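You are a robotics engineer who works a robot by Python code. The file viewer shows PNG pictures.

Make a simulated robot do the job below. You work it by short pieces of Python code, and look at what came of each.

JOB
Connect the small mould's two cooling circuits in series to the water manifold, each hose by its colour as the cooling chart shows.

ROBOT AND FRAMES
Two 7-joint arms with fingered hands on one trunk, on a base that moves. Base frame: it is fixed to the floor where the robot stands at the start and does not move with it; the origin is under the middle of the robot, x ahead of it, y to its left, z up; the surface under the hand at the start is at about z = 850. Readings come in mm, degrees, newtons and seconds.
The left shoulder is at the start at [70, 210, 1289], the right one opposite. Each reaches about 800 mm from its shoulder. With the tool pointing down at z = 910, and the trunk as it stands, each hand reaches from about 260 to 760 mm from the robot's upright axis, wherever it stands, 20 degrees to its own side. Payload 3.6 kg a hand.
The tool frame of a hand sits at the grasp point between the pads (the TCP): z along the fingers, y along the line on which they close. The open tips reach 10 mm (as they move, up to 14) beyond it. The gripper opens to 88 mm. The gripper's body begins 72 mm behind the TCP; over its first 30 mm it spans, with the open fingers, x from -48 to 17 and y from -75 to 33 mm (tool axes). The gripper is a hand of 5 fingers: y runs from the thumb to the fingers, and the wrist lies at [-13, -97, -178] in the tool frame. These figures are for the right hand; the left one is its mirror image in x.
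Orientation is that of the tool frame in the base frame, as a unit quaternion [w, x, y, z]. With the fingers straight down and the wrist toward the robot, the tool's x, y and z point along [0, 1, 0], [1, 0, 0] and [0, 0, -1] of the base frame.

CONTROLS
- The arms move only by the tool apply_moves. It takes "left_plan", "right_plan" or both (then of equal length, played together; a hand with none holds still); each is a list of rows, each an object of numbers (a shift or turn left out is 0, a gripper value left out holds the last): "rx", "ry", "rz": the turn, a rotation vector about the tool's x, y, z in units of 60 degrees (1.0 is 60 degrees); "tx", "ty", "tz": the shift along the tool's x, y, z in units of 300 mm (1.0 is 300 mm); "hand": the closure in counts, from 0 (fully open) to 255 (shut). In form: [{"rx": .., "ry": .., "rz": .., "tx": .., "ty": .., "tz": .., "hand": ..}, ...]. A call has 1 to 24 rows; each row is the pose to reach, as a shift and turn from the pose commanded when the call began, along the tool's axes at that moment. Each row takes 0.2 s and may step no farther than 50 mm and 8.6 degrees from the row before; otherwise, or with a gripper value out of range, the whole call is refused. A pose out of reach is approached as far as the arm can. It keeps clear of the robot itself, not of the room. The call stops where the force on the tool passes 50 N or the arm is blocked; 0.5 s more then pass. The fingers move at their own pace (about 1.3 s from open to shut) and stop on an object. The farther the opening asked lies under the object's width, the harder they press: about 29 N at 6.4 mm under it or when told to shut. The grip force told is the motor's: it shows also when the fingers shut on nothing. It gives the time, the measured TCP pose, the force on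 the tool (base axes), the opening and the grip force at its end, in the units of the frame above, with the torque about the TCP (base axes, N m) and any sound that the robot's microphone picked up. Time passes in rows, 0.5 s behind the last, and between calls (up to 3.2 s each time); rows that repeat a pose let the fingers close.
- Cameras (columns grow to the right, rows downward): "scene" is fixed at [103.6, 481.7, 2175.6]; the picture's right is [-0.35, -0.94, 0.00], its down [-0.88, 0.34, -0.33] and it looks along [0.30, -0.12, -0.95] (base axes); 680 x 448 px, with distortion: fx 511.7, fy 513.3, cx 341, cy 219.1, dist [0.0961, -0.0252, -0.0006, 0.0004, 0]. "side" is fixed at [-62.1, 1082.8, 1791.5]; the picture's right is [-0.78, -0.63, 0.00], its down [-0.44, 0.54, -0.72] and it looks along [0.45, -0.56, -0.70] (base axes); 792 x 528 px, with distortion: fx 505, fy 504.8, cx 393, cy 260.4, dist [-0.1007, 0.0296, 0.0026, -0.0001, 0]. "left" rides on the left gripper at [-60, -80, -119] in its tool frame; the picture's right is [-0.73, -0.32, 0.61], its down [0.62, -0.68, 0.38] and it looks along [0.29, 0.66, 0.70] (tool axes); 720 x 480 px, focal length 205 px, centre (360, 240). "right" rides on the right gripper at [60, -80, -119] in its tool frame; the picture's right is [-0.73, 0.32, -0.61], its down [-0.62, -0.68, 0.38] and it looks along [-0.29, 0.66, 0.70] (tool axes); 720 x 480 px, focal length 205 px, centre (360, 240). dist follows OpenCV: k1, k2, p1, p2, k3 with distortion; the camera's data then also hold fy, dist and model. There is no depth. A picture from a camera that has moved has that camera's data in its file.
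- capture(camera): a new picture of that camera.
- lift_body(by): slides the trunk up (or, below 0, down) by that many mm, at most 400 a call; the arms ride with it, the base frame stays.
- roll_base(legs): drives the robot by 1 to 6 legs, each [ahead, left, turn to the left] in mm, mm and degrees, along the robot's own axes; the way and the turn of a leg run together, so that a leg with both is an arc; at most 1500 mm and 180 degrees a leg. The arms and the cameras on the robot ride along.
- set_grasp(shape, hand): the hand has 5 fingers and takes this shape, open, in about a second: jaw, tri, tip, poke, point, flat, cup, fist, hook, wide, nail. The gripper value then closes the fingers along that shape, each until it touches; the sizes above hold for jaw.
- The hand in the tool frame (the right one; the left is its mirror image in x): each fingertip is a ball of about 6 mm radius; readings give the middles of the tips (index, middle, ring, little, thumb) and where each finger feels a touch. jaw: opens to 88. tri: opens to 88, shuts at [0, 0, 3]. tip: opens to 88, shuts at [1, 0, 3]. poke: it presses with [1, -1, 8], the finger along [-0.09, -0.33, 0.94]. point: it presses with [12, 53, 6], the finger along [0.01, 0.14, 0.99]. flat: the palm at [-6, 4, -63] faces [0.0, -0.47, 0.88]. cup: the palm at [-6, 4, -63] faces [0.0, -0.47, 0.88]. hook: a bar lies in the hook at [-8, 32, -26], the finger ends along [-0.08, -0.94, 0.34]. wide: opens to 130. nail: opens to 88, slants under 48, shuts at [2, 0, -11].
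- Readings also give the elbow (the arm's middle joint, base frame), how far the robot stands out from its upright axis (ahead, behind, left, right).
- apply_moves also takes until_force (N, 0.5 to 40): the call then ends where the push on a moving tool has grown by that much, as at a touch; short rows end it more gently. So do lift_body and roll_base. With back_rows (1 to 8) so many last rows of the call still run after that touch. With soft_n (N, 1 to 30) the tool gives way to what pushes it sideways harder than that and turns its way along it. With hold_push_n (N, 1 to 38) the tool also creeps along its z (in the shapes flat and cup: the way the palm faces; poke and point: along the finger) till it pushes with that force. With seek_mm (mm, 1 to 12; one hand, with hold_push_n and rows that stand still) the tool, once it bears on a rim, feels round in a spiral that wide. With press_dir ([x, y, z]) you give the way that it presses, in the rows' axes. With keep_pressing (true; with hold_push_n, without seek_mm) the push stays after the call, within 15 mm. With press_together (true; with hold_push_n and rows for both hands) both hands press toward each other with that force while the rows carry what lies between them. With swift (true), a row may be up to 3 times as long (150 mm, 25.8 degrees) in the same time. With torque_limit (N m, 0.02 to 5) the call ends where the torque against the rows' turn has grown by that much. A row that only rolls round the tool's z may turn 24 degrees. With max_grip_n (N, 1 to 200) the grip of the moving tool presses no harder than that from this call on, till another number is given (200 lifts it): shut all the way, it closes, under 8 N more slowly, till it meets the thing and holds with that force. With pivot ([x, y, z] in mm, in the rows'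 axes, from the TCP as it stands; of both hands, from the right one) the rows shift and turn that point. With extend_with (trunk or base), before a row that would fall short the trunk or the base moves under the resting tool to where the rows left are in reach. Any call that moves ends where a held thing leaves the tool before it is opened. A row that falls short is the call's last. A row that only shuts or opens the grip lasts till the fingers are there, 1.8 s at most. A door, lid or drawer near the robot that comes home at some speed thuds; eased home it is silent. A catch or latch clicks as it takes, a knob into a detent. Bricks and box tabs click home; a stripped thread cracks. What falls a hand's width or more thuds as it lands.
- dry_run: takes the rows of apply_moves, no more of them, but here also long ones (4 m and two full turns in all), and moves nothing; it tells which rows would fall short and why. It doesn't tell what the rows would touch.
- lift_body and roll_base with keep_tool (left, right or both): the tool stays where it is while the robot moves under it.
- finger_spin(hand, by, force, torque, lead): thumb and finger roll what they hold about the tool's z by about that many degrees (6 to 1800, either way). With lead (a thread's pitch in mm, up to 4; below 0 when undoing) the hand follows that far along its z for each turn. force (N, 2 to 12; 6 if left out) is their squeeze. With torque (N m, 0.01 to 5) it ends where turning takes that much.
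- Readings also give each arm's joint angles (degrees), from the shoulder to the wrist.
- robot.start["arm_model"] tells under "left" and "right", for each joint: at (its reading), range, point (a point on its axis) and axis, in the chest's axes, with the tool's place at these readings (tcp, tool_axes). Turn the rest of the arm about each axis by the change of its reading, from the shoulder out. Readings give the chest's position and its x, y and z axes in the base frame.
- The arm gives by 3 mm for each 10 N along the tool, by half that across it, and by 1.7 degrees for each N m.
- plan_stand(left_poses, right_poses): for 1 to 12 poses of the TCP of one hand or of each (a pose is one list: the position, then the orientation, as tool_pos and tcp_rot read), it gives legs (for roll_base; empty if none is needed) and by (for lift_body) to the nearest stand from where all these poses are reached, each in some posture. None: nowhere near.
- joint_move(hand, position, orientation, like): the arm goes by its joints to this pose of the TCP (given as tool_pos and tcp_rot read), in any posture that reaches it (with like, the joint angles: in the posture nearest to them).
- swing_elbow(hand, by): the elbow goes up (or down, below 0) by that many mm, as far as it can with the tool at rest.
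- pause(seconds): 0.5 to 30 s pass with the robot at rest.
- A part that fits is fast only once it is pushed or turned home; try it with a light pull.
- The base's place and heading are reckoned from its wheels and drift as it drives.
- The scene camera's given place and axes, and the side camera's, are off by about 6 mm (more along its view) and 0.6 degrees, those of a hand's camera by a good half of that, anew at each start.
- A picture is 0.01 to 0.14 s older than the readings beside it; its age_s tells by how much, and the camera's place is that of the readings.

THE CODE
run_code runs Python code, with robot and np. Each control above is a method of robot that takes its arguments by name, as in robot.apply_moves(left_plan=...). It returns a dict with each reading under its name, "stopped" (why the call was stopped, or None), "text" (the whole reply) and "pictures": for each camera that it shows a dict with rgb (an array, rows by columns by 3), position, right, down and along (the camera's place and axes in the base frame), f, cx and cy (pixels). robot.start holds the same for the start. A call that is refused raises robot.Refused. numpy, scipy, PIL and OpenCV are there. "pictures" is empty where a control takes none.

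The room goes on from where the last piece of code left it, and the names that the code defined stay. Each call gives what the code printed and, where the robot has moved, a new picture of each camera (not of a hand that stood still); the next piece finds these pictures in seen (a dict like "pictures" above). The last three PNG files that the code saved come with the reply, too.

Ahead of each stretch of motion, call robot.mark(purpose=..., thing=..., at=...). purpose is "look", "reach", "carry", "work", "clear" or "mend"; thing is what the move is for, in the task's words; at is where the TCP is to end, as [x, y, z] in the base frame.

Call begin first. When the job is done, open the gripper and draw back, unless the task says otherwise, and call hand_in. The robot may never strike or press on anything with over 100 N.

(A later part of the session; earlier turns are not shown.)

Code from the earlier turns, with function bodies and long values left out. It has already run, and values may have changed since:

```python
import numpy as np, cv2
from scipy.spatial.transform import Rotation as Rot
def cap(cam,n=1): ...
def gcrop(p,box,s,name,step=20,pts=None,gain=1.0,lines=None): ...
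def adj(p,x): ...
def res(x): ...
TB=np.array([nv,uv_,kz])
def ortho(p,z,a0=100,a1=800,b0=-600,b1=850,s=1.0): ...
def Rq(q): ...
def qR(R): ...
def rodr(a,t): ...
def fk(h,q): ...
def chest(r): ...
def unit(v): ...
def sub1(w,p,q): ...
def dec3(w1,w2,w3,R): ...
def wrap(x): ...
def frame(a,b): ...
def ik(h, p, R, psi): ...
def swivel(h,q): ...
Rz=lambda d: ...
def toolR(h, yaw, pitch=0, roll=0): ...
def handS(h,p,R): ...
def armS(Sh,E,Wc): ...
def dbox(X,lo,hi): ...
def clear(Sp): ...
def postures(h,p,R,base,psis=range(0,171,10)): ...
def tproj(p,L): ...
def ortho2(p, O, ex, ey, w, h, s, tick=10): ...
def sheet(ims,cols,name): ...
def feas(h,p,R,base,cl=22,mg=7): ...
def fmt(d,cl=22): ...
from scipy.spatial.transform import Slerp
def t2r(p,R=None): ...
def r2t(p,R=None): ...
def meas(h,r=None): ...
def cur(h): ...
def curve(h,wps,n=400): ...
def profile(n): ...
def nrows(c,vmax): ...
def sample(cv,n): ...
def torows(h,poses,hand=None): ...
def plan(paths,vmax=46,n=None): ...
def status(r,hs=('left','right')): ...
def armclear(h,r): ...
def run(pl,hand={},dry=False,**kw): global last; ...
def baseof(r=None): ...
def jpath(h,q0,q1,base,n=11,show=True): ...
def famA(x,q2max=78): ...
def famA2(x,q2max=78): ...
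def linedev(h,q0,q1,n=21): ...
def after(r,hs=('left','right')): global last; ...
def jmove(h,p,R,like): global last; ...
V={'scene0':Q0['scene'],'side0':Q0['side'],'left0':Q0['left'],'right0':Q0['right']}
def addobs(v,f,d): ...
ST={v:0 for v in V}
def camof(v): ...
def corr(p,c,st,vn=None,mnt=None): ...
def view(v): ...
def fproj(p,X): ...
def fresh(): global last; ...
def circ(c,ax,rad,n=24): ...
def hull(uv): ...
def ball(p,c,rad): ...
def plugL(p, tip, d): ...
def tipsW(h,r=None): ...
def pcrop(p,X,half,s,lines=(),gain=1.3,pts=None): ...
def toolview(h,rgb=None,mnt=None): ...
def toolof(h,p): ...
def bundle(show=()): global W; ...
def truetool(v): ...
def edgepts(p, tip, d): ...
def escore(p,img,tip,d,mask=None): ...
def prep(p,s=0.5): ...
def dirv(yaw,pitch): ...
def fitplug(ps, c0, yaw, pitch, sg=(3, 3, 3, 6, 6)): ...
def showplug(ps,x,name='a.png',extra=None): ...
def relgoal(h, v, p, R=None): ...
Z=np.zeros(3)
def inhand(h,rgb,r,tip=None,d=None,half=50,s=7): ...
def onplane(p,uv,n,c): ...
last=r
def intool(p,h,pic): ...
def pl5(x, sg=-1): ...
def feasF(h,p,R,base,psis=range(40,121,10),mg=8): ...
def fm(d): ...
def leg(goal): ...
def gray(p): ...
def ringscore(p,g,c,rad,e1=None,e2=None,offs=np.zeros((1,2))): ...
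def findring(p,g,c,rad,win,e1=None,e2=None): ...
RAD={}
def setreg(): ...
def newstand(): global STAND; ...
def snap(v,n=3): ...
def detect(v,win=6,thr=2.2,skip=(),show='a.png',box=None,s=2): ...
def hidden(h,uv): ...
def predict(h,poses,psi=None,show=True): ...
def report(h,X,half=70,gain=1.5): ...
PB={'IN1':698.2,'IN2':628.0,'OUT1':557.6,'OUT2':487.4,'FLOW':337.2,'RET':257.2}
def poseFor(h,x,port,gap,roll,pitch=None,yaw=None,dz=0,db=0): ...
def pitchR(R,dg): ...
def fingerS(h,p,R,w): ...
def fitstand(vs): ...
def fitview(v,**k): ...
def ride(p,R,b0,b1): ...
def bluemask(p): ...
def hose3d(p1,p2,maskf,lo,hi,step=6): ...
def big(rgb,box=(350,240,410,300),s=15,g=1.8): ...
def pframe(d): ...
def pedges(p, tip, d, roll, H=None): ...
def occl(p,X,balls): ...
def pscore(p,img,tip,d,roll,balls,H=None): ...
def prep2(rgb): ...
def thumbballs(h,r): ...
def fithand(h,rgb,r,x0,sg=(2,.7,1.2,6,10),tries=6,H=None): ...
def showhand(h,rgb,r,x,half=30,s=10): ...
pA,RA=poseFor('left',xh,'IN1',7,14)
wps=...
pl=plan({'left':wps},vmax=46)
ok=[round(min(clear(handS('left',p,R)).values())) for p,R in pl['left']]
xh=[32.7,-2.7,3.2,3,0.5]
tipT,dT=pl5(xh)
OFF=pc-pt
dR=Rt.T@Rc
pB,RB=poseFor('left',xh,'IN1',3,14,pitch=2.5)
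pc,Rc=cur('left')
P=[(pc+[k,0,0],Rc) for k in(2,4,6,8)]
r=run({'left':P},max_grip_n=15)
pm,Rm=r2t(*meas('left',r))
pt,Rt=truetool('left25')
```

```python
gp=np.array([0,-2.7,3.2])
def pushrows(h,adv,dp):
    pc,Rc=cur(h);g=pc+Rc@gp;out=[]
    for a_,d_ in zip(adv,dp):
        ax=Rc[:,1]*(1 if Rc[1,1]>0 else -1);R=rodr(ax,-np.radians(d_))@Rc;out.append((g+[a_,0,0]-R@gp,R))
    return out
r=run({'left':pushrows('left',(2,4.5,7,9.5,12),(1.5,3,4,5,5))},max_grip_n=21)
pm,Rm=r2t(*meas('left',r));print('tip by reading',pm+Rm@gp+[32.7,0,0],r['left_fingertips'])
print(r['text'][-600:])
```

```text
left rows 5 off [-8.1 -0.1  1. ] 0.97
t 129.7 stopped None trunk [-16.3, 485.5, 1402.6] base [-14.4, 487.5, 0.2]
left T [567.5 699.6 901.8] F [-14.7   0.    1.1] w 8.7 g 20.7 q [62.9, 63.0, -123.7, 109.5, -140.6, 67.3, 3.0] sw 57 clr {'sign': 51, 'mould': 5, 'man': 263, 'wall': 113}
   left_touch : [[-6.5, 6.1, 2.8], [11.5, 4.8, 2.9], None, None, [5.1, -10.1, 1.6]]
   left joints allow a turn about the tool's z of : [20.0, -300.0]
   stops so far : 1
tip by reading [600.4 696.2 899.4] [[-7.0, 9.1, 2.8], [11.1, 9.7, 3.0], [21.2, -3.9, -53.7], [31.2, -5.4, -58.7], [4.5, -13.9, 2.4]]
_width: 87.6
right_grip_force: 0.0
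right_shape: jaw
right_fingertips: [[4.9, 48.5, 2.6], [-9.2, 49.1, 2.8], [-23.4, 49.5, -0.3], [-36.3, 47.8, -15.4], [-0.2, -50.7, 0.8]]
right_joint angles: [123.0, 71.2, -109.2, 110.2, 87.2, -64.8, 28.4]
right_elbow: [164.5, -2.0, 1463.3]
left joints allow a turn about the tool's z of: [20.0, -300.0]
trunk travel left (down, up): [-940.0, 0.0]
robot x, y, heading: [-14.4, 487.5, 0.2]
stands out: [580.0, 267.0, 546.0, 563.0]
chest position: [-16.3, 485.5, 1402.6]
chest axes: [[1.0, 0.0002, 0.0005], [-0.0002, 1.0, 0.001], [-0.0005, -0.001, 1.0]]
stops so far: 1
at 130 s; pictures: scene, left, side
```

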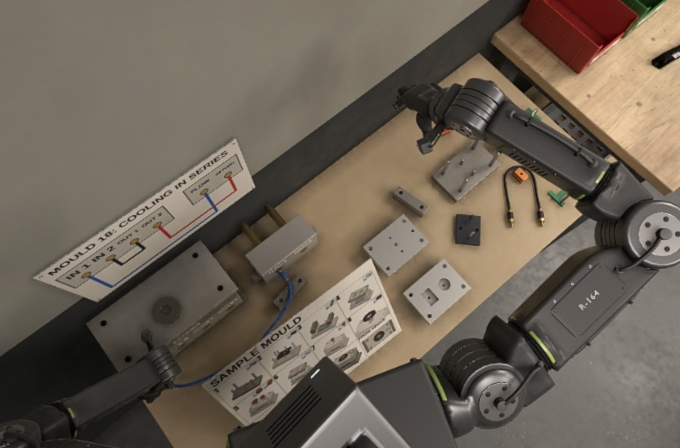

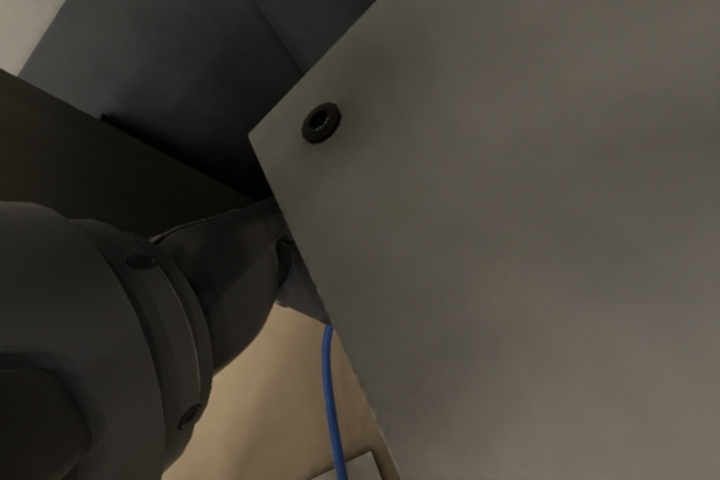

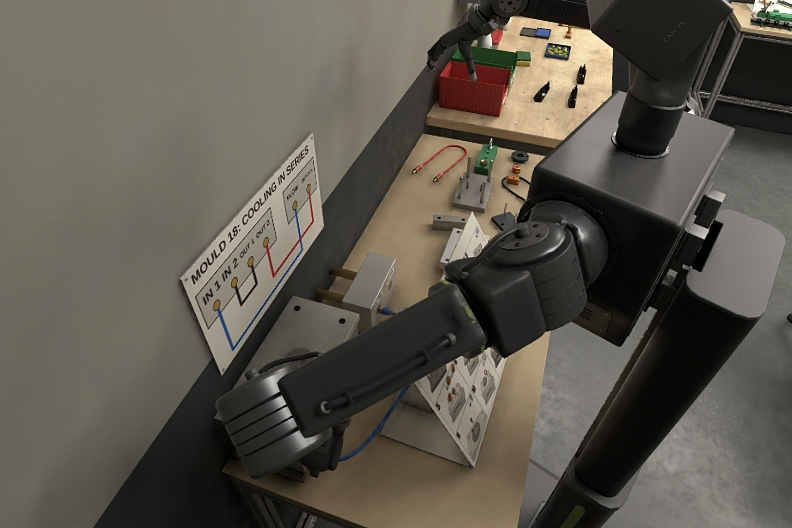

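```python
gp=np.array([4,-2.7,2.8])
r=run({'left':pushrows('left',(2,4,6,8),(2,3.5,4.5,4.5))},max_grip_n=23)
pm,Rm=r2t(*meas('left',r));print('tip by reading',pm+Rm@gp+[32.7,0,0],r['left_fingertips'])
print([l for l in r['text'].split('\n') if 'heard' in l or 'sound' in l])
```

```text
left rows 4 off [-9.9  2.6  1.1] 0.97
t 131.0 stopped None trunk [-16.5, 485.2, 1402.6] base [-14.3, 487.5, 0.2]
left T [573.4 702.4 902.1] F [-19.2  -0.4  -0.5] w 8.7 g 23.4 q [61.6, 63.2, -123.3, 110.1, -145.3, 67.9, 8.2] sw 57 clr {'sign': 47, 'mould': 1, 'man': 266, 'wall': 117}
   left_touch : [[-7.9, 6.8, 3.1], [8.2, 5.3, 2.2], None, None, [3.6, -11.2, 1.8]]
   left joints allow a turn about the tool's z of : [20.0, -300.0]
   heard : snap
   stops so far : 1
tip by reading [602.5 699.1 899.3] [[-6.1, 7.6, 3.4], [8.6, 8.2, 2.2], [21.2, -3.9, -53.7], [31.2, -5.4, -58.7], [4.3, -13.9, 1.7]]
['heard: snap']
at 131 s; pictures: scene, left, side
```

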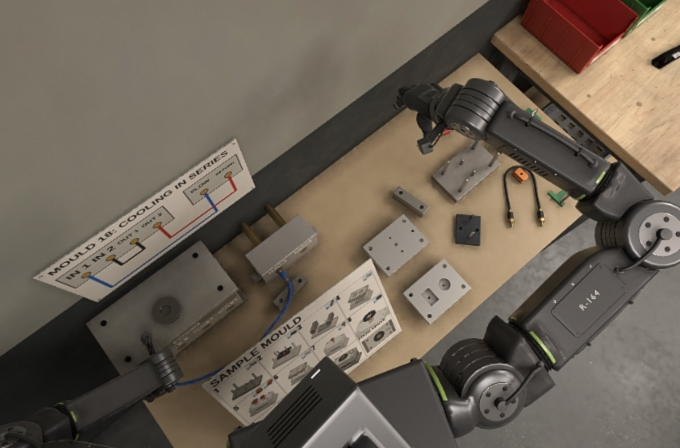

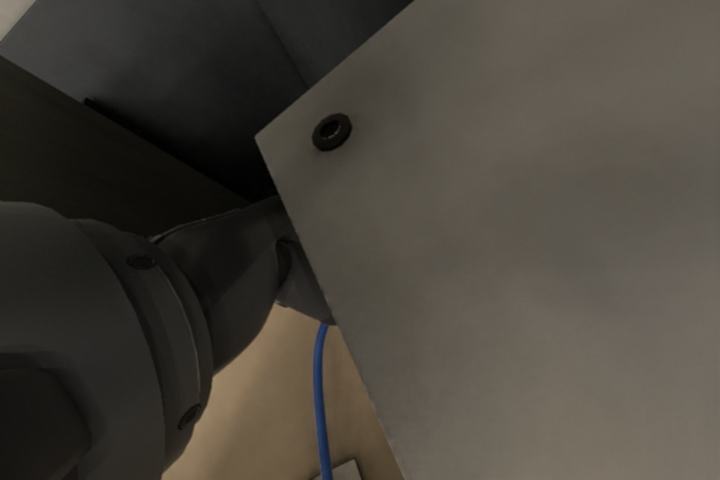

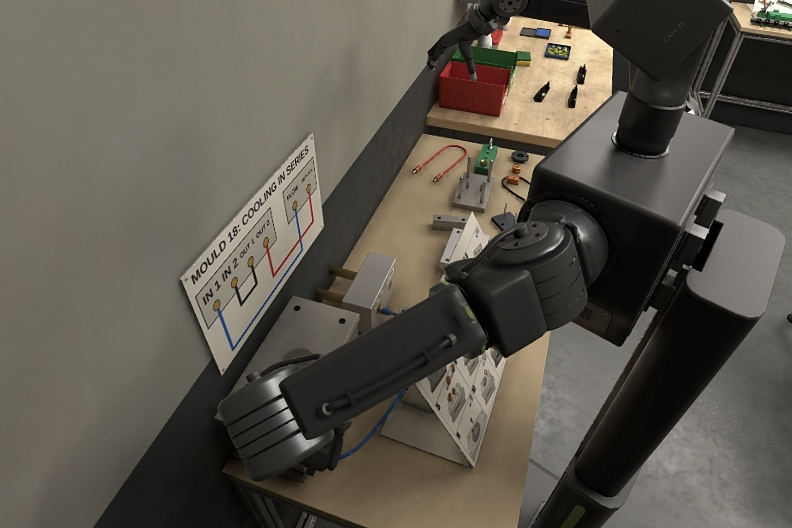

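```python
r=run({'left':pushrows('left',(-6,-12,-17,-20),(0,0,0,0))},max_grip_n=11)
print(r['left_fingertips'])
```

```text
left rows 4 off [3.5 0.3 0.9] 0.37
t 132.2 stopped None trunk [-9.7, 487.8, 1404.2] base [-14.0, 487.6, 0.2]
left T [566.8 700.1 901.9] F [ 9.5 -0.6  0.7] w 9.9 g 11.0 q [60.4, 63.8, -123.4, 112.4, -148.3, 69.2, 10.9] sw 57 clr {'sign': 39, 'mould': 8, 'man': 266, 'wall': 125}
   left_touch : [[-7.4, 5.2, 3.0], [8.0, 4.6, 3.0], None, None, [-1.2, -10.1, 3.3]]
   left joints allow a turn about the tool's z of : [20.0, -310.0]
   stops so far : 1
[[-7.5, 8.4, 3.8], [7.8, 8.8, 3.4], [20.5, -2.5, -55.3], [31.2, -5.4, -58.7], [-1.1, -14.2, 2.8]]
at 132 s; pictures: scene, right, left, side
```

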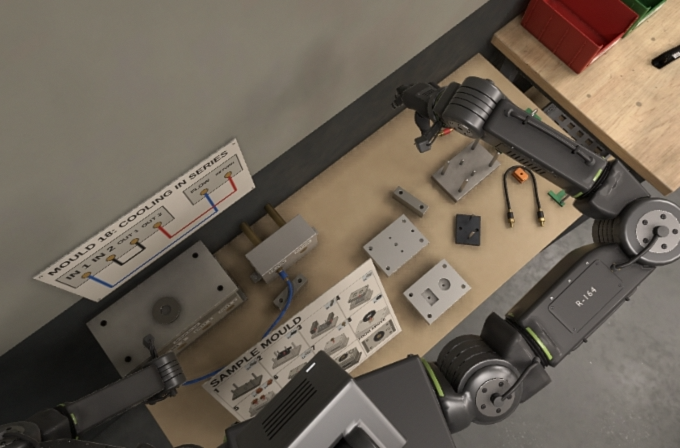

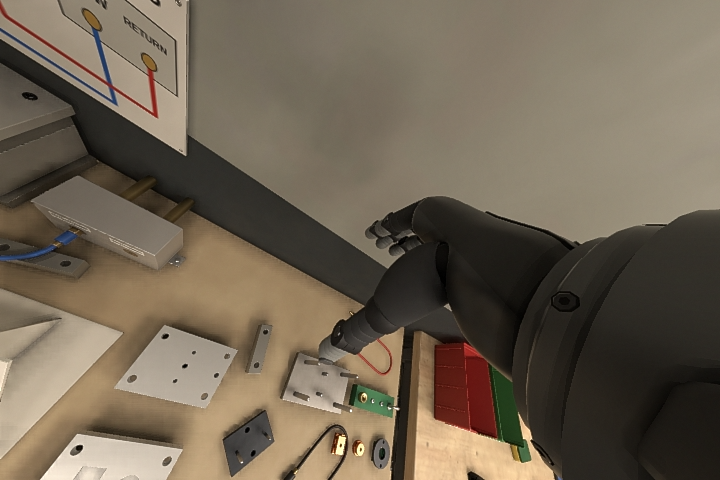

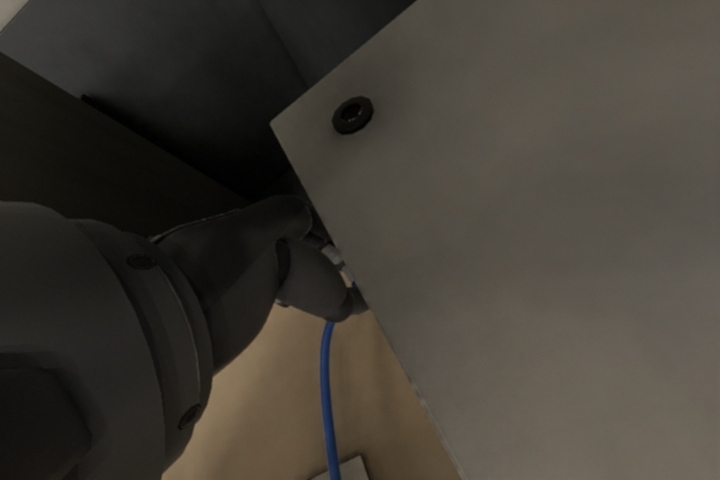

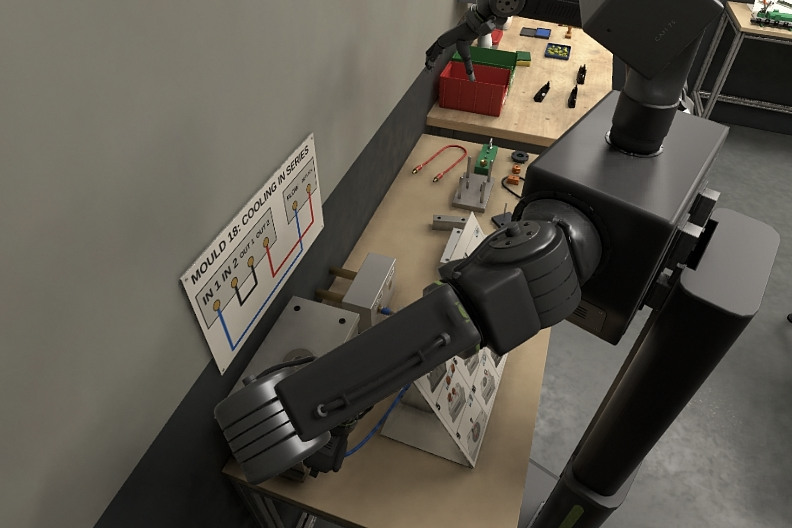

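```python
for v in ('left9','left10','left11','left12','left13','left14'):
    p,R=truetool(v);print(v,ST[v],p,'yaw',round(np.degrees(np.arctan2(-R[1,0],-R[0,0]))),'z',R[:,2].round(2))
def feas(h,p,R,base,psis=(50,60,70,80),mg=8):
    return {x[0]:x for x in postures(h,np.array(p,float),R,base,psis) if x[2]>mg and famA2(x,80) and x[1][5]>0 and x[1][4]<0}
def fq(d): return ' | '.join('%d m%d c%d'%(k,x[2],x[3]) for k,x in d.items()) or '-'
print('red pick')
R=toolR('left',70,0,6);p=(605,-281,860);print(clear(handS('left',np.array(p,float),R)))
for base in [(160,-100,-40),(160,-200,-32),(160,-300,-32),(160,-400,-32),(160,-250,-15),(160,-350,-15),(200,-200,-45)]:
    print(base,fq(feas('left',p,R,base+(1403,))))
print('OUT2')
p,R=poseFor('left',[32.7,-2.7,3.2,0,6],'OUT2',-14,20)
for base in [(160,410,-32),(160,350,-32),(160,300,-20),(160,400,-20),(160,300,-32)]:
    print(base,fq(feas('left',p,R,base+(1403,))))
print('red 2 pick')
for yw in (-45,-70,-95):
    R=toolR('left',yw,3,0);p=(590,110,860);print(yw,clear(handS('left',np.array(p,float),R)))
    for base in [(160,180,-32),(160,180,-50),(160,260,-50),(160,260,-70),(200,300,-70),(160,100,-50)]:
        print('  ',base,fq(feas('left',p,R,base+(1403,))))
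```

```text
left9 1 [640.8  66.6 972.8] yaw -67 z [-0.1 -0.2 -1. ]
left10 2 [637.2 -42.8 972.3] yaw -67 z [-0.1 -0.2 -1. ]
left11 2 [696.6 -57.8 886.2] yaw -67 z [ 0.1 -0.1 -1. ]
left12 2 [ 610.9   71.6 1160.9] yaw -10 z [ 0.1 -0.7 -0.7]
left13 3 [ 613.7  370.1 1161.1] yaw -1 z [ 0.3 -0.7 -0.7]
left14 4 [ 609.7  478.2 1160.9] yaw 3 z [ 0.3 -0.7 -0.7]
red pick
{'sign': np.float64(495.5972572100443), 'mould': np.float64(670.575814489774), 'man': np.float64(443.34861704316154), 'wall': np.float64(19.14258319186547)}
(160, -100, -40) 50 m13 c43 | 60 m11 c43 | 70 m9 c43
(160, -200, -32) 50 m11 c40 | 60 m16 c40 | 70 m12 c40 | 80 m8 c41
(160, -300, -32) 50 m14 c37 | 60 m20 c38 | 70 m14 c39 | 80 m8 c40
(160, -400, -32) 50 m20 c38 | 60 m18 c40 | 70 m11 c42
(160, -250, -15) 60 m8 c48
(160, -350, -15) 50 m10 c43 | 60 m14 c44 | 70 m9 c45
(200, -200, -45) 50 m12 c-9 | 60 m24 c-6 | 70 m21 c0 | 80 m15 c11
OUT2
yaw 0.0 pitch 6.0 plug dir [1.0, 0.0, 0.0]
(160, 410, -32) 60 m15 c62 | 70 m9 c64
(160, 350, -32) 50 m10 c66 | 60 m14 c62 | 70 m8 c58
(160, 300, -20) 60 m16 c57 | 70 m10 c52
(160, 400, -20) 60 m11 c64 | 70 m10 c62
(160, 300, -32) 50 m19 c60
red 2 pick
-45 {'sign': np.float64(116.34642985677036), 'mould': np.float64(274.2810078712337), 'man': np.float64(44.3821144990669), 'wall': np.float64(121.53607782822883)}
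   (160, 180, -32) -
   (160, 180, -50) -
   (160, 260, -50) -
   (160, 260, -70) 50 m8 c33
   (200, 300, -70) -
   (160, 100, -50) -
-70 {'sign': np.float64(78.47643664855336), 'mould': np.float64(275.28866205148915), 'man': np.float64(45.28866205148918), 'wall': np.float64(117.92039974550937)}
   (160, 180, -32) -
   (160, 180, -50) -
   (160, 260, -50) -
   (160, 260, -70) -
   (200, 300, -70) -
   (160, 100, -50) -
-95 {'sign': np.float64(57.59157782489224), 'mould': np.float64(267.8189232768679), 'man': np.float64(48.543223127429485), 'wall': np.float64(110.66232772367948)}
   (160, 180, -32) -
   (160, 180, -50) -
   (160, 260, -50) -
   (160, 260, -70) -
   (200, 300, -70) -
   (160, 100, -50) -
at 132 s; pictures: none, as the robot has not moved
```

```python
def allp(h,p,R,base,psis=(50,60,70,80,90,100,110),mg=6):
    return [x for x in postures(h,np.array(p,float),R,base,psis) if x[2]>mg and famA2(x,95)]
def fa(L): return ' | '.join('%d%s m%d c%d'%(x[0],'F' if x[1][5]>0 else 'U',x[2],x[3]) for x in L) or '-'
for yw in (-60,-90):
    R=toolR('left',yw,3,0);p=(590,110,860);print(yw)
    for base in [(160,180,-32),(160,0,-32),(160,-100,-20),(160,-200,0),(100,0,-10),(50,100,-32),(50,0,-32),(0,100,-32),(100,-100,-32),(160,-100,-40)]:
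        print('  ',base,fa(allp('left',p,R,base+(1403,))))
print('right')
for yw in (-60,-90):
    R=toolR('right',yw,3,0);p=(590,110,860);print(yw,clear(handS('right',np.array(p,float),R)))
    for base in [(160,410,-32),(160,300,-20),(160,300,0),(160,200,0),(160,250,20),(160,300,30)]:
        print('  ',base,fa(allp('right',p,R,base+(1403,))))
p,R=poseFor('right',[32.7,-2.7,3.2,0,6],'RET',-14,20)
for base in [(160,410,-32),(160,300,-20),(160,300,0),(160,200,0),(160,400,0),(160,250,20),(160,300,30)]:
    print('RET  ',base,fa(allp('right',p,R,base+(1403,))))
for roll in (20,32):
  p,R=poseFor('right',[32.7,-2.7,3.2,0,6],'OUT1',-14,roll)
  for base in [(150,460,-20),(150,460,0),(150,460,20),(100,560,0),(100,560,20)]:
    print('OUT1  ',base,fa(allp('right',p,R,base+(1403,))))
```

```text
-60
   (160, 180, -32) -
   (160, 0, -32) -
   (160, -100, -20) 50U m12 c47 | 60U m12 c34 | 70U m11 c17
   (160, -200, 0) 50U m14 c27 | 60U m27 c12 | 70U m27 c-1 | 80U m26 c-10
   (100, 0, -10) 60U m13 c32 | 60F m10 c32 | 70U m13 c20 | 70F m6 c20 | 80U m11 c7 | 90U m9 c-7 | 100U m8 c-21 | 110U m7 c-33
   (50, 100, -32) 50U m9 c47 | 50F m9 c47 | 60U m14 c39 | 60F m14 c39 | 70U m10 c31 | 70F m10 c31 | 80U m8 c19
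   (50, 0, -32) 50U m18 c42 | 60U m16 c31 | 70U m14 c16 | 80U m12 c1
   (0, 100, -32) 50U m13 c31 | 50F m13 c31 | 60U m20 c20 | 60F m18 c20 | 70U m17 c9 | 70F m13 c9 | 80U m14 c-1 | 80F m8 c-1 | 90U m12 c-13 | 100U m10 c-25 | 110U m9 c-34
   (100, -100, -32) 50U m19 c35
   (160, -100, -40) -
-90
   (160, 180, -32) 60U m8 c58 | 70U m8 c56 | 80U m6 c54
   (160, 0, -32) 50U m16 c46 | 60U m18 c39
   (160, -100, -20) 50U m32 c19
   (160, -200, 0) 50U m22 c-4 | 60U m38 c-16 | 70U m52 c-28
   (100, 0, -10) 50U m7 c23 | 60U m17 c15 | 70U m28 c6 | 80U m30 c-5 | 90U m30 c-21 | 100U m30 c-37
   (50, 100, -32) 50U m12 c32 | 60U m25 c26 | 70U m26 c18 | 80U m25 c8 | 90U m24 c-5
   (50, 0, -32) 50U m27 c20 | 60U m34 c10 | 70U m34 c0
   (0, 100, -32) 50U m16 c14 | 60U m28 c8 | 70U m33 c1 | 80U m32 c-8 | 90U m31 c-22 | 100U m30 c-37
   (100, -100, -32) -
   (160, -100, -40) -
right
-60 {'sign': np.float64(199.69093628000948), 'mould': np.float64(217.73189846364278), 'man': np.float64(30.31091117049911), 'wall': np.float64(29.944802007485237)}
   (160, 410, -32) -
   (160, 300, -20) -
   (160, 300, 0) -
   (160, 200, 0) -
   (160, 250, 20) 50U m13 c51 | 50F m13 c51 | 60U m8 c52 | 60F m8 c52
   (160, 300, 30) 50U m15 c50 | 50F m15 c50 | 60U m8 c52 | 60F m8 c52
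-90 {'sign': np.float64(213.80819281604485), 'mould': np.float64(262.97636096895343), 'man': np.float64(48.452916100076266), 'wall': np.float64(6.0)}
   (160, 410, -32) -
   (160, 300, -20) -
   (160, 300, 0) -
   (160, 200, 0) -
   (160, 250, 20) 50U m17 c31 | 50F m17 c31 | 60U m13 c32 | 60F m13 c32 | 70U m8 c34 | 70F m8 c34
   (160, 300, 30) 50U m18 c30 | 50F m18 c30 | 60U m13 c33 | 60F m13 c33 | 70U m7 c35 | 70F m7 c35
yaw -0.0 pitch 6.0 plug dir [1.0, -0.0, 0.0]
RET   (160, 410, -32) 60U m8 c41 | 60F m8 c41 | 70U m12 c36 | 70F m12 c36 | 80U m12 c28 | 80F m12 c28 | 90U m7 c19 | 90F m7 c19
RET   (160, 300, -20) 70F m8 c50 | 80F m9 c45
RET   (160, 300, 0) 60F m10 c67 | 70F m13 c66 | 80F m7 c64
RET   (160, 200, 0) 60F m9 c65 | 70F m13 c64 | 80F m7 c63
RET   (160, 400, 0) 60F m11 c65 | 70F m13 c63 | 80F m7 c57
RET   (160, 250, 20) 60U m10 c75 | 60F m10 c75 | 70U m12 c74 | 70F m12 c74
RET   (160, 300, 30) 60U m12 c54 | 60F m12 c54 | 70U m10 c69 | 70F m10 c69
yaw -0.0 pitch 6.0 plug dir [1.0, -0.0, 0.0]
OUT1   (150, 460, -20) -
OUT1   (150, 460, 0) 80F m7 c44
OUT1   (150, 460, 20) 60U m11 c58 | 60F m12 c58 | 70U m9 c58 | 70F m12 c58 | 80U m6 c57 | 80F m6 c57
OUT1   (100, 560, 0) 60F m13 c44 | 70F m14 c41 | 80F m8 c37
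OUT1   (100, 560, 20) 60F m14 c55 | 70F m13 c53 | 80F m6 c51
yaw 0.0 pitch 6.0 plug dir [1.0, 0.0, -0.0]
OUT1   (150, 460, -20) -
OUT1   (150, 460, 0) 60F m10 c52 | 70F m14 c52 | 80F m17 c50 | 90F m14 c46 | 100F m9 c40
OUT1   (150, 460, 20) 60U m11 c62 | 60F m11 c62 | 70U m14 c61 | 70F m20 c61 | 80U m10 c60 | 80F m17 c60 | 90U m6 c58 | 90F m11 c58 | 100F m6 c56
OUT1   (100, 560, 0) 60F m13 c47 | 70F m22 c44 | 80F m20 c39 | 90F m14 c31 | 100U m7 c21 | 100F m9 c21
OUT1   (100, 560, 20) 60U m6 c56 | 60F m15 c56 | 70F m24 c55 | 80F m18 c52 | 90F m12 c47 | 100F m7 c36
at 132 s; pictures: none, as the robot has not moved
```

```python
def fb(L,br): return ' | '.join('%d m%d c%d'%(x[0],x[2],x[3]) for x in L if (x[1][5]>0)==(br=='F')) or '-'
for roll in (20,32):
    p,R=poseFor('right',[32.7,-2.7,3.2,0,6],'RET',-14,roll)
    for base in [(160,410,-32),(160,410,-45),(200,410,-32),(200,410,-45),(160,330,-32),(160,330,-45),(200,330,-45),(200,410,-60)]:
        L=allp('right',p,R,base+(1403,))
        print(roll,base,fb(L,'U'),[x[1].round().tolist() for x in L if x[1][5]<0 and x[0]==70])
print('pick rA')
R=toolR('right',70,0,0);p=(683,-303,860);print(clear(handS('right',np.array(p,float),R)))
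for base in [(160,-100,-40),(160,-200,-32),(160,-300,-32),(160,-250,-20)]:
    L=allp('right',p,R,base+(1403,));print(base,fb(L,'U'),[x[1].round().tolist() for x in L if x[1][5]<0 and x[0]==70])
```

```text
yaw -0.0 pitch 6.0 plug dir [1.0, -0.0, 0.0]
20 (160, 410, -32) 60 m8 c41 | 70 m12 c36 | 80 m12 c28 | 90 m7 c19 [[70.0, -11.0, -129.0, 67.0, 68.0, -63.0, 156.0]]
20 (160, 410, -45) - []
20 (200, 410, -32) 70 m6 c46 | 80 m10 c37 [[72.0, -7.0, -131.0, 79.0, 63.0, -65.0, 165.0]]
20 (200, 410, -45) 90 m7 c16 []
20 (160, 330, -32) - []
20 (160, 330, -45) - []
20 (200, 330, -45) - []
20 (200, 410, -60) - []
yaw 0.0 pitch 6.0 plug dir [1.0, 0.0, -0.0]
32 (160, 410, -32) 60 m11 c42 | 70 m18 c36 | 80 m21 c27 | 90 m18 c18 | 100 m13 c8 | 110 m8 c0 [[71.0, -5.0, -127.0, 70.0, 73.0, -52.0, 150.0]]
32 (160, 410, -45) 90 m6 c10 | 100 m7 c3 | 110 m8 c-2 []
32 (200, 410, -32) 60 m9 c51 | 70 m12 c45 | 80 m15 c35 | 90 m16 c25 | 100 m11 c14 | 110 m6 c3 [[72.0, -0.0, -129.0, 81.0, 66.0, -53.0, 160.0]]
32 (200, 410, -45) 70 m7 c33 | 80 m10 c24 | 90 m13 c15 | 100 m13 c6 | 110 m9 c-2 [[70.0, -15.0, -131.0, 68.0, 74.0, -52.0, 147.0]]
32 (160, 330, -32) 70 m6 c39 | 80 m9 c32 | 90 m12 c24 | 100 m12 c16 | 110 m8 c7 [[70.0, -17.0, -130.0, 64.0, 77.0, -53.0, 156.0]]
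32 (160, 330, -45) - []
32 (200, 330, -45) 110 m6 c4 []
32 (200, 410, -60) - []
pick rA
{'sign': np.float64(448.1900744857666), 'mould': np.float64(642.256831286792), 'man': np.float64(413.3014501122747), 'wall': np.float64(23.932621339430284)}
(160, -100, -40) - []
(160, -200, -32) - []
(160, -300, -32) - []
(160, -250, -20) - []
at 132 s; pictures: none, as the robot has not moved
```

```python
ex=TB.T@np.array([0,-1.,0]);ey=TB.T@np.array([1.,0,0])
pS=corr(cap('side',6),'side',Z)
ims=[ortho2(pS,TB.T@np.array([620,-370,856.]),ex,ey,140,140,3,tick=20),ortho2(view('scene0'),TB.T@np.array([620,-370,856.]),ex,ey,140,140,3,tick=20),
     ortho2(corr(cap('scene',6),'scene',Z),TB.T@np.array([340,-320,856.]),ex,ey,140,140,3,tick=20),ortho2(corr(cap('scene',6),'scene',Z),TB.T@np.array([520,150,856.]),ex,ey,280,280,1.5,tick=40)]
sheet(ims,2,'a.png')
R=toolR('left',70,0,6);p=(605,-281,860)
for base in [(160,-110,-38),(130,-110,-32),(100,-110,-32),(100,-110,-20),(130,-130,-38),(100,-60,-38),(60,-150,-25),(60,-250,-25)]:
    print(base,fb(allp('left',p,R,base+(1403,)),'F'))
```

```text
(160, -110, -38) 50 m12 c43 | 60 m11 c43 | 70 m9 c43 | 80 m6 c44
(130, -110, -32) -
(100, -110, -32) -
(100, -110, -20) -
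(130, -130, -38) 50 m9 c47 | 60 m7 c47
(100, -60, -38) -
(60, -150, -25) -
(60, -250, -25) -
at 132 s; pictures: a.png
```

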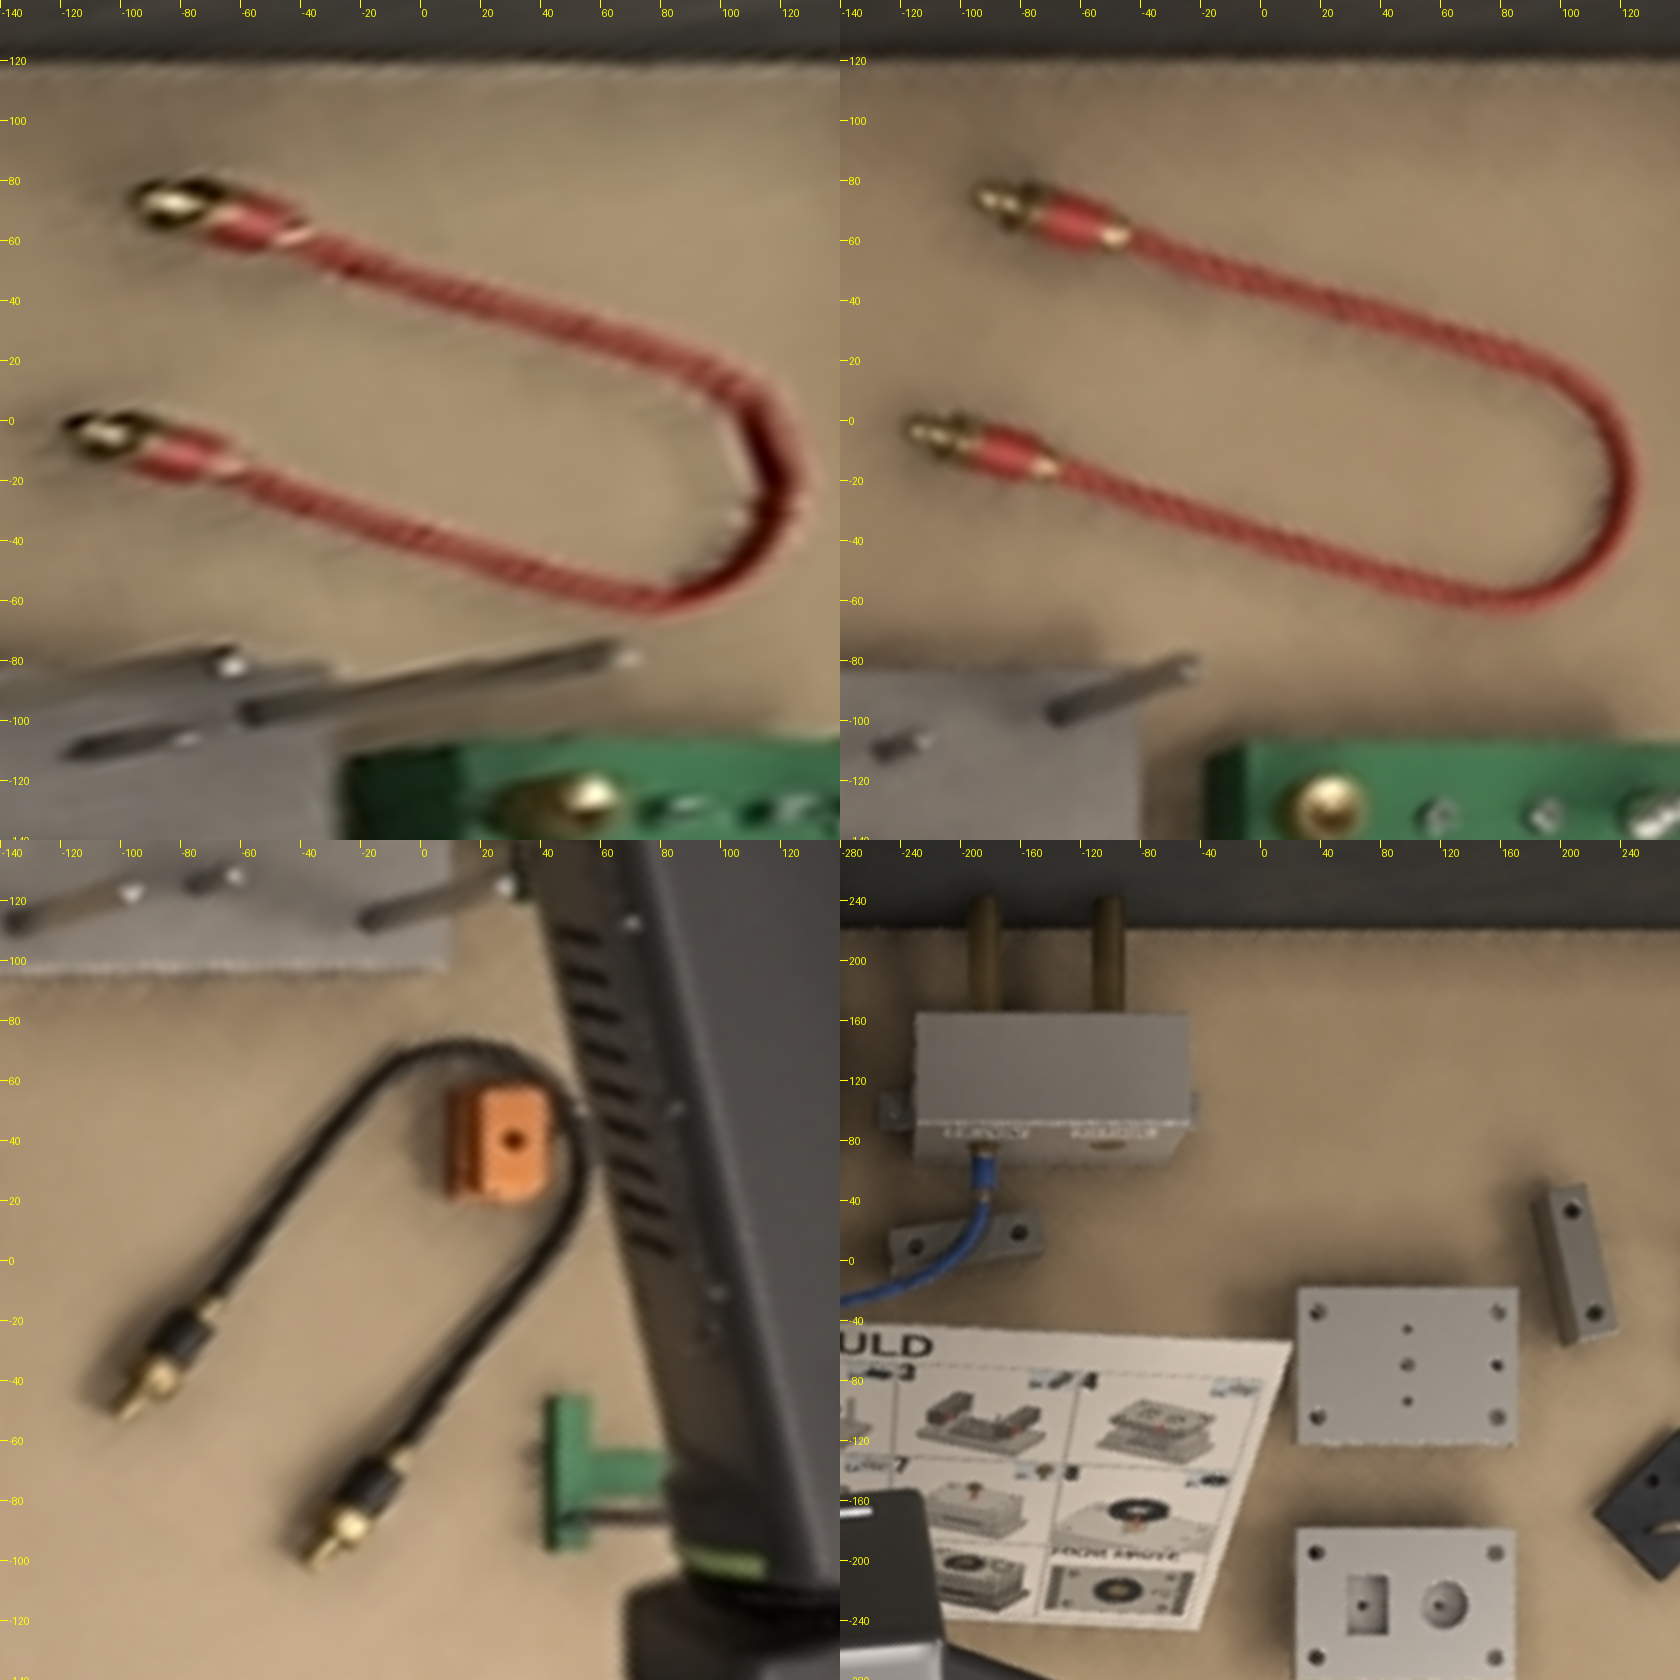

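```python
def legpath(b0,L,n=12):
    out=[]
    for f in np.linspace(0,1,n):
        t=L[2]*f;d=Rz(b0[2]+t/2)@np.array([L[0]*f,L[1]*f,0])*np.sinc(np.radians(t)/2/np.pi);out.append((b0[0]+d[0],b0[1]+d[1],b0[2]+t,b0[3]))
    return out
def armat(h,q,base):
    a,b,hd,zc=base;Rb=Rz(hd);c=np.array([a,b,zc])+Rb@[3.5,1.5,0];p,R,P,_=fk(h,q);P=P@Rb.T+c;p=Rb@p+c;R=Rb@R
    return p,R,np.r_[armS(P[1],P[3],P[5]),handS(h,p,R)]
def rideclear(h,q,L,b0=None):
    b0=b0 or baseof();cl=[clear(armat(h,q,b)[2]) for b in legpath(b0,L)]
    print(h,{k:round(min(c[k] for c in cl)) for k in cl[0]},'end',armat(h,q,legpath(b0,L)[-1])[0],'a range',np.round([min(b[0] for b in legpath(b0,L)),max(b[0] for b in legpath(b0,L))]))
def endq(h,poses):
    q=np.array(last[h+'_joint angles']);b=baseof();ps0=swivel(h,q)
    for p,R in poses:
        c=postures(h,p,R,b,np.arange(round(ps0)-8,round(ps0)+9,4))
        if c: x=min(c,key=lambda x:np.abs(x[1]-q).max()+(50 if x[2]<5 else 0));q=x[1];ps0=x[0]
    return q
pc,Rc=cur('left')
wps=[(pc+[-8,5,32],Rc),((545,670,1000),toolR('left',15,8,22)),((560,590,1050),toolR('left',50,5,25)),((585,490,1060),toolR('left',85,3,25))]
pl=plan({'left':wps},vmax=46)
predict('left',pl['left'])
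B1=(160,-130,-38);L=leg(B1);print(L)
q=endq('left',pl['left']);rideclear('left',q,L);rideclear('right',np.array(last['right_joint angles']),L)
```

```text
0 [558.8 703.3 917.8] 57 [  61.4   66.3 -123.7  116.1 -148.5   71.    10.9] 10 arm 62 {'sign': 31, 'mould': 16, 'man': 278, 'wall': 134}
1 [552.5 702.8 947.6] 61 [  62.4   71.5 -120.3  122.3 -145.8   73.8    9.7] 7 arm 72 {'sign': 35, 'mould': 23, 'man': 292, 'wall': 136}
2 [547.3 688.9 977. ] 65 [  68.1   73.9 -120.7  127.4 -138.6   75.4   13. ] 6 arm 87 {'sign': 48, 'mould': 29, 'man': 290, 'wall': 134}
3 [545.  671.  998.9] 65 [  81.7   72.7 -130.7  130.3 -130.5   73.6   19.6] 7 arm 102 {'sign': 54, 'mould': 31, 'man': 280, 'wall': 130}
4 [ 546.1  654.9 1014.7] 65 [  89.6   69.2 -135.6  131.5 -123.9   73.2   28.3] 8 arm 112 {'sign': 54, 'mould': 32, 'man': 271, 'wall': 127}
5 [ 549.   637.7 1028.5] 69 [  88.1   67.8 -129.7  131.8 -118.3   75.5   34.8] 5 arm 122 {'sign': 49, 'mould': 36, 'man': 260, 'wall': 123}
6 [ 553.2  619.4 1039.7] 69 [  91.8   63.9 -130.5  131.1 -112.1   74.3   43. ] 7 arm 134 {'sign': 44, 'mould': 40, 'man': 248, 'wall': 120}
7 [ 557.7  600.3 1047.5] 69 [  93.8   60.1 -129.9  129.6 -106.7   72.7   50.6] 8 arm 129 {'sign': 48, 'mould': 43, 'man': 233, 'wall': 117}
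8 [ 562.1  580.3 1051.7] 69 [  94.4   56.1 -128.6  127.4 -102.    71.    58.2] 10 arm 117 {'sign': 53, 'mould': 45, 'man': 216, 'wall': 115}
9 [ 567.   559.3 1055. ] 73 [  89.8   53.9 -121.3  124.6  -99.2   72.9   65. ] 8 arm 111 {'sign': 59, 'mould': 46, 'man': 199, 'wall': 114}
10 [ 572.5  537.2 1057.6] 77 [  85.3   51.3 -114.4  121.3  -97.    74.8   71.8] 6 arm 105 {'sign': 68, 'mould': 47, 'man': 181, 'wall': 113}
11 [ 578.5  514.1 1059.4] 77 [  85.8   47.2 -113.6  117.6  -93.7   73.    78.8] 8 arm 95 {'sign': 78, 'mould': 48, 'man': 160, 'wall': 107}
12 [ 582.8  498.1 1059.9] 77 [  85.9   44.4 -113.1  114.8  -91.8   71.8   83.3] 9 arm 90 {'sign': 86, 'mould': 48, 'man': 147, 'wall': 100}
13 [ 585.  490. 1060.] 77 [  85.9   43.  -112.8  113.3  -90.8   71.2   85.5] 10 arm 87 {'sign': 90, 'mould': 48, 'man': 141, 'wall': 97}
[293.58007176417357, -520.1618525722437, -18.180062809182772]
left {'sign': 90, 'mould': 48, 'man': 102, 'wall': 14} end [ 576.8 -240.3 1059.9] a range [154. 181.]
right {'sign': 295, 'mould': 541, 'man': 431, 'wall': 173} end [ 378.3 -683.9 1335.8] a range [154. 181.]
at 132 s; pictures: none, as the robot has not moved
```

```python
for B1 in [(160,-130,-38),(150,-150,-33),(140,-150,-34)]:
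  for tp in [(585,490,1060),(585,440,1050),(570,420,1040)]:
    wps=[(pc+[-8,5,32],Rc),((545,670,1000),toolR('left',15,8,24)),((560,580,1045),toolR('left',50,5,27)),(tp,toolR('left',85,3,22))]
    pl=plan({'left':wps},vmax=46);q=endq('left',pl['left']);print(B1,tp,q.round(),round(swivel('left',q)),end=' ');rideclear('left',q,leg(B1))
  print('  pick',fb(allp('left',(605,-281,860),toolR('left',75,0,6),B1+(1403,)),'F'),[x[1].round().tolist() for x in allp('left',(605,-281,860),toolR('left',75,0,6),B1+(1403,),mg=0) if x[0]==60 and x[1][5]>0])
```

```text
(160, -130, -38) (585, 490, 1060) [  90.   41. -117.  111.  -85.   69.   82.] 73 left {'sign': 92, 'mould': 48, 'man': 102, 'wall': 12} end [ 576.8 -240.3 1059.9] a range [154. 181.]
(160, -130, -38) (585, 440, 1050) [  85.   33. -112.  104.  -85.   71.   84.] 77 left {'sign': 96, 'mould': 38, 'man': 92, 'wall': 15} end [ 561.2 -287.8 1049.9] a range [154. 181.]
(160, -130, -38) (570, 420, 1040) [  80.   30. -108.  103.  -88.   72.   88.] 81 left {'sign': 84, 'mould': 36, 'man': 82, 'wall': 19} end [ 540.7 -302.1 1039.9] a range [154. 181.]
  pick 50 m12 c38 | 60 m16 c38 | 70 m13 c38 | 80 m9 c39 [[64.0, 15.0, -124.0, 45.0, -52.0, 65.0, 40.0]]
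(150, -150, -33) (585, 490, 1060) [  90.   41. -117.  111.  -85.   69.   82.] 73 left {'sign': 92, 'mould': 48, 'man': 102, 'wall': 35} end [ 574.8 -223.6 1059.9] a range [150. 170.]
(150, -150, -33) (585, 440, 1050) [  85.   33. -112.  104.  -85.   71.   84.] 77 left {'sign': 96, 'mould': 38, 'man': 92, 'wall': 35} end [ 563.4 -272.3 1049.9] a range [150. 170.]
(150, -150, -33) (570, 420, 1040) [  80.   30. -108.  103.  -88.   72.   88.] 81 left {'sign': 84, 'mould': 36, 'man': 82, 'wall': 38} end [ 544.2 -288.3 1039.9] a range [150. 170.]
  pick 50 m12 c41 | 60 m12 c41 | 70 m9 c42 | 80 m6 c42 [[62.0, 9.0, -125.0, 37.0, -51.0, 69.0, 35.0]]
(140, -150, -34) (585, 490, 1060) [  90.   41. -117.  111.  -85.   69.   82.] 73 left {'sign': 92, 'mould': 48, 'man': 102, 'wall': 39} end [ 563.5 -231.  1059.9] a range [140. 167.]
(140, -150, -34) (585, 440, 1050) [  85.   33. -112.  104.  -85.   71.   84.] 77 left {'sign': 96, 'mould': 38, 'man': 92, 'wall': 39} end [ 551.2 -279.5 1049.9] a range [140. 167.]
(140, -150, -34) (570, 420, 1040) [  80.   30. -108.  103.  -88.   72.   88.] 81 left {'sign': 84, 'mould': 36, 'man': 82, 'wall': 42} end [ 531.8 -295.2 1039.9] a range [140. 167.]
  pick 50 m13 c43 | 60 m11 c43 | 70 m8 c43 [[62.0, 10.0, -124.0, 35.0, -51.0, 70.0, 33.0]]
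at 132 s; pictures: none, as the robot has not moved
```

```python
sheet([gcrop(view('side0'),(400,0,792,400),2.3,None,step=40,gain=1.8),gcrop(view('scene0'),(380,100,680,448),2.6,None,step=40,gain=1.8)],2,'a.png')
gcrop(pS,(400,300,700,528),4,'b.png',step=20,gain=2)
print({k:robot.start[k] for k in robot.start if 'stand' in k})
```

```text
{'stands out': [566.0, 267.0, 556.0, 454.0]}
at 132 s; pictures: a.png, b.png
```

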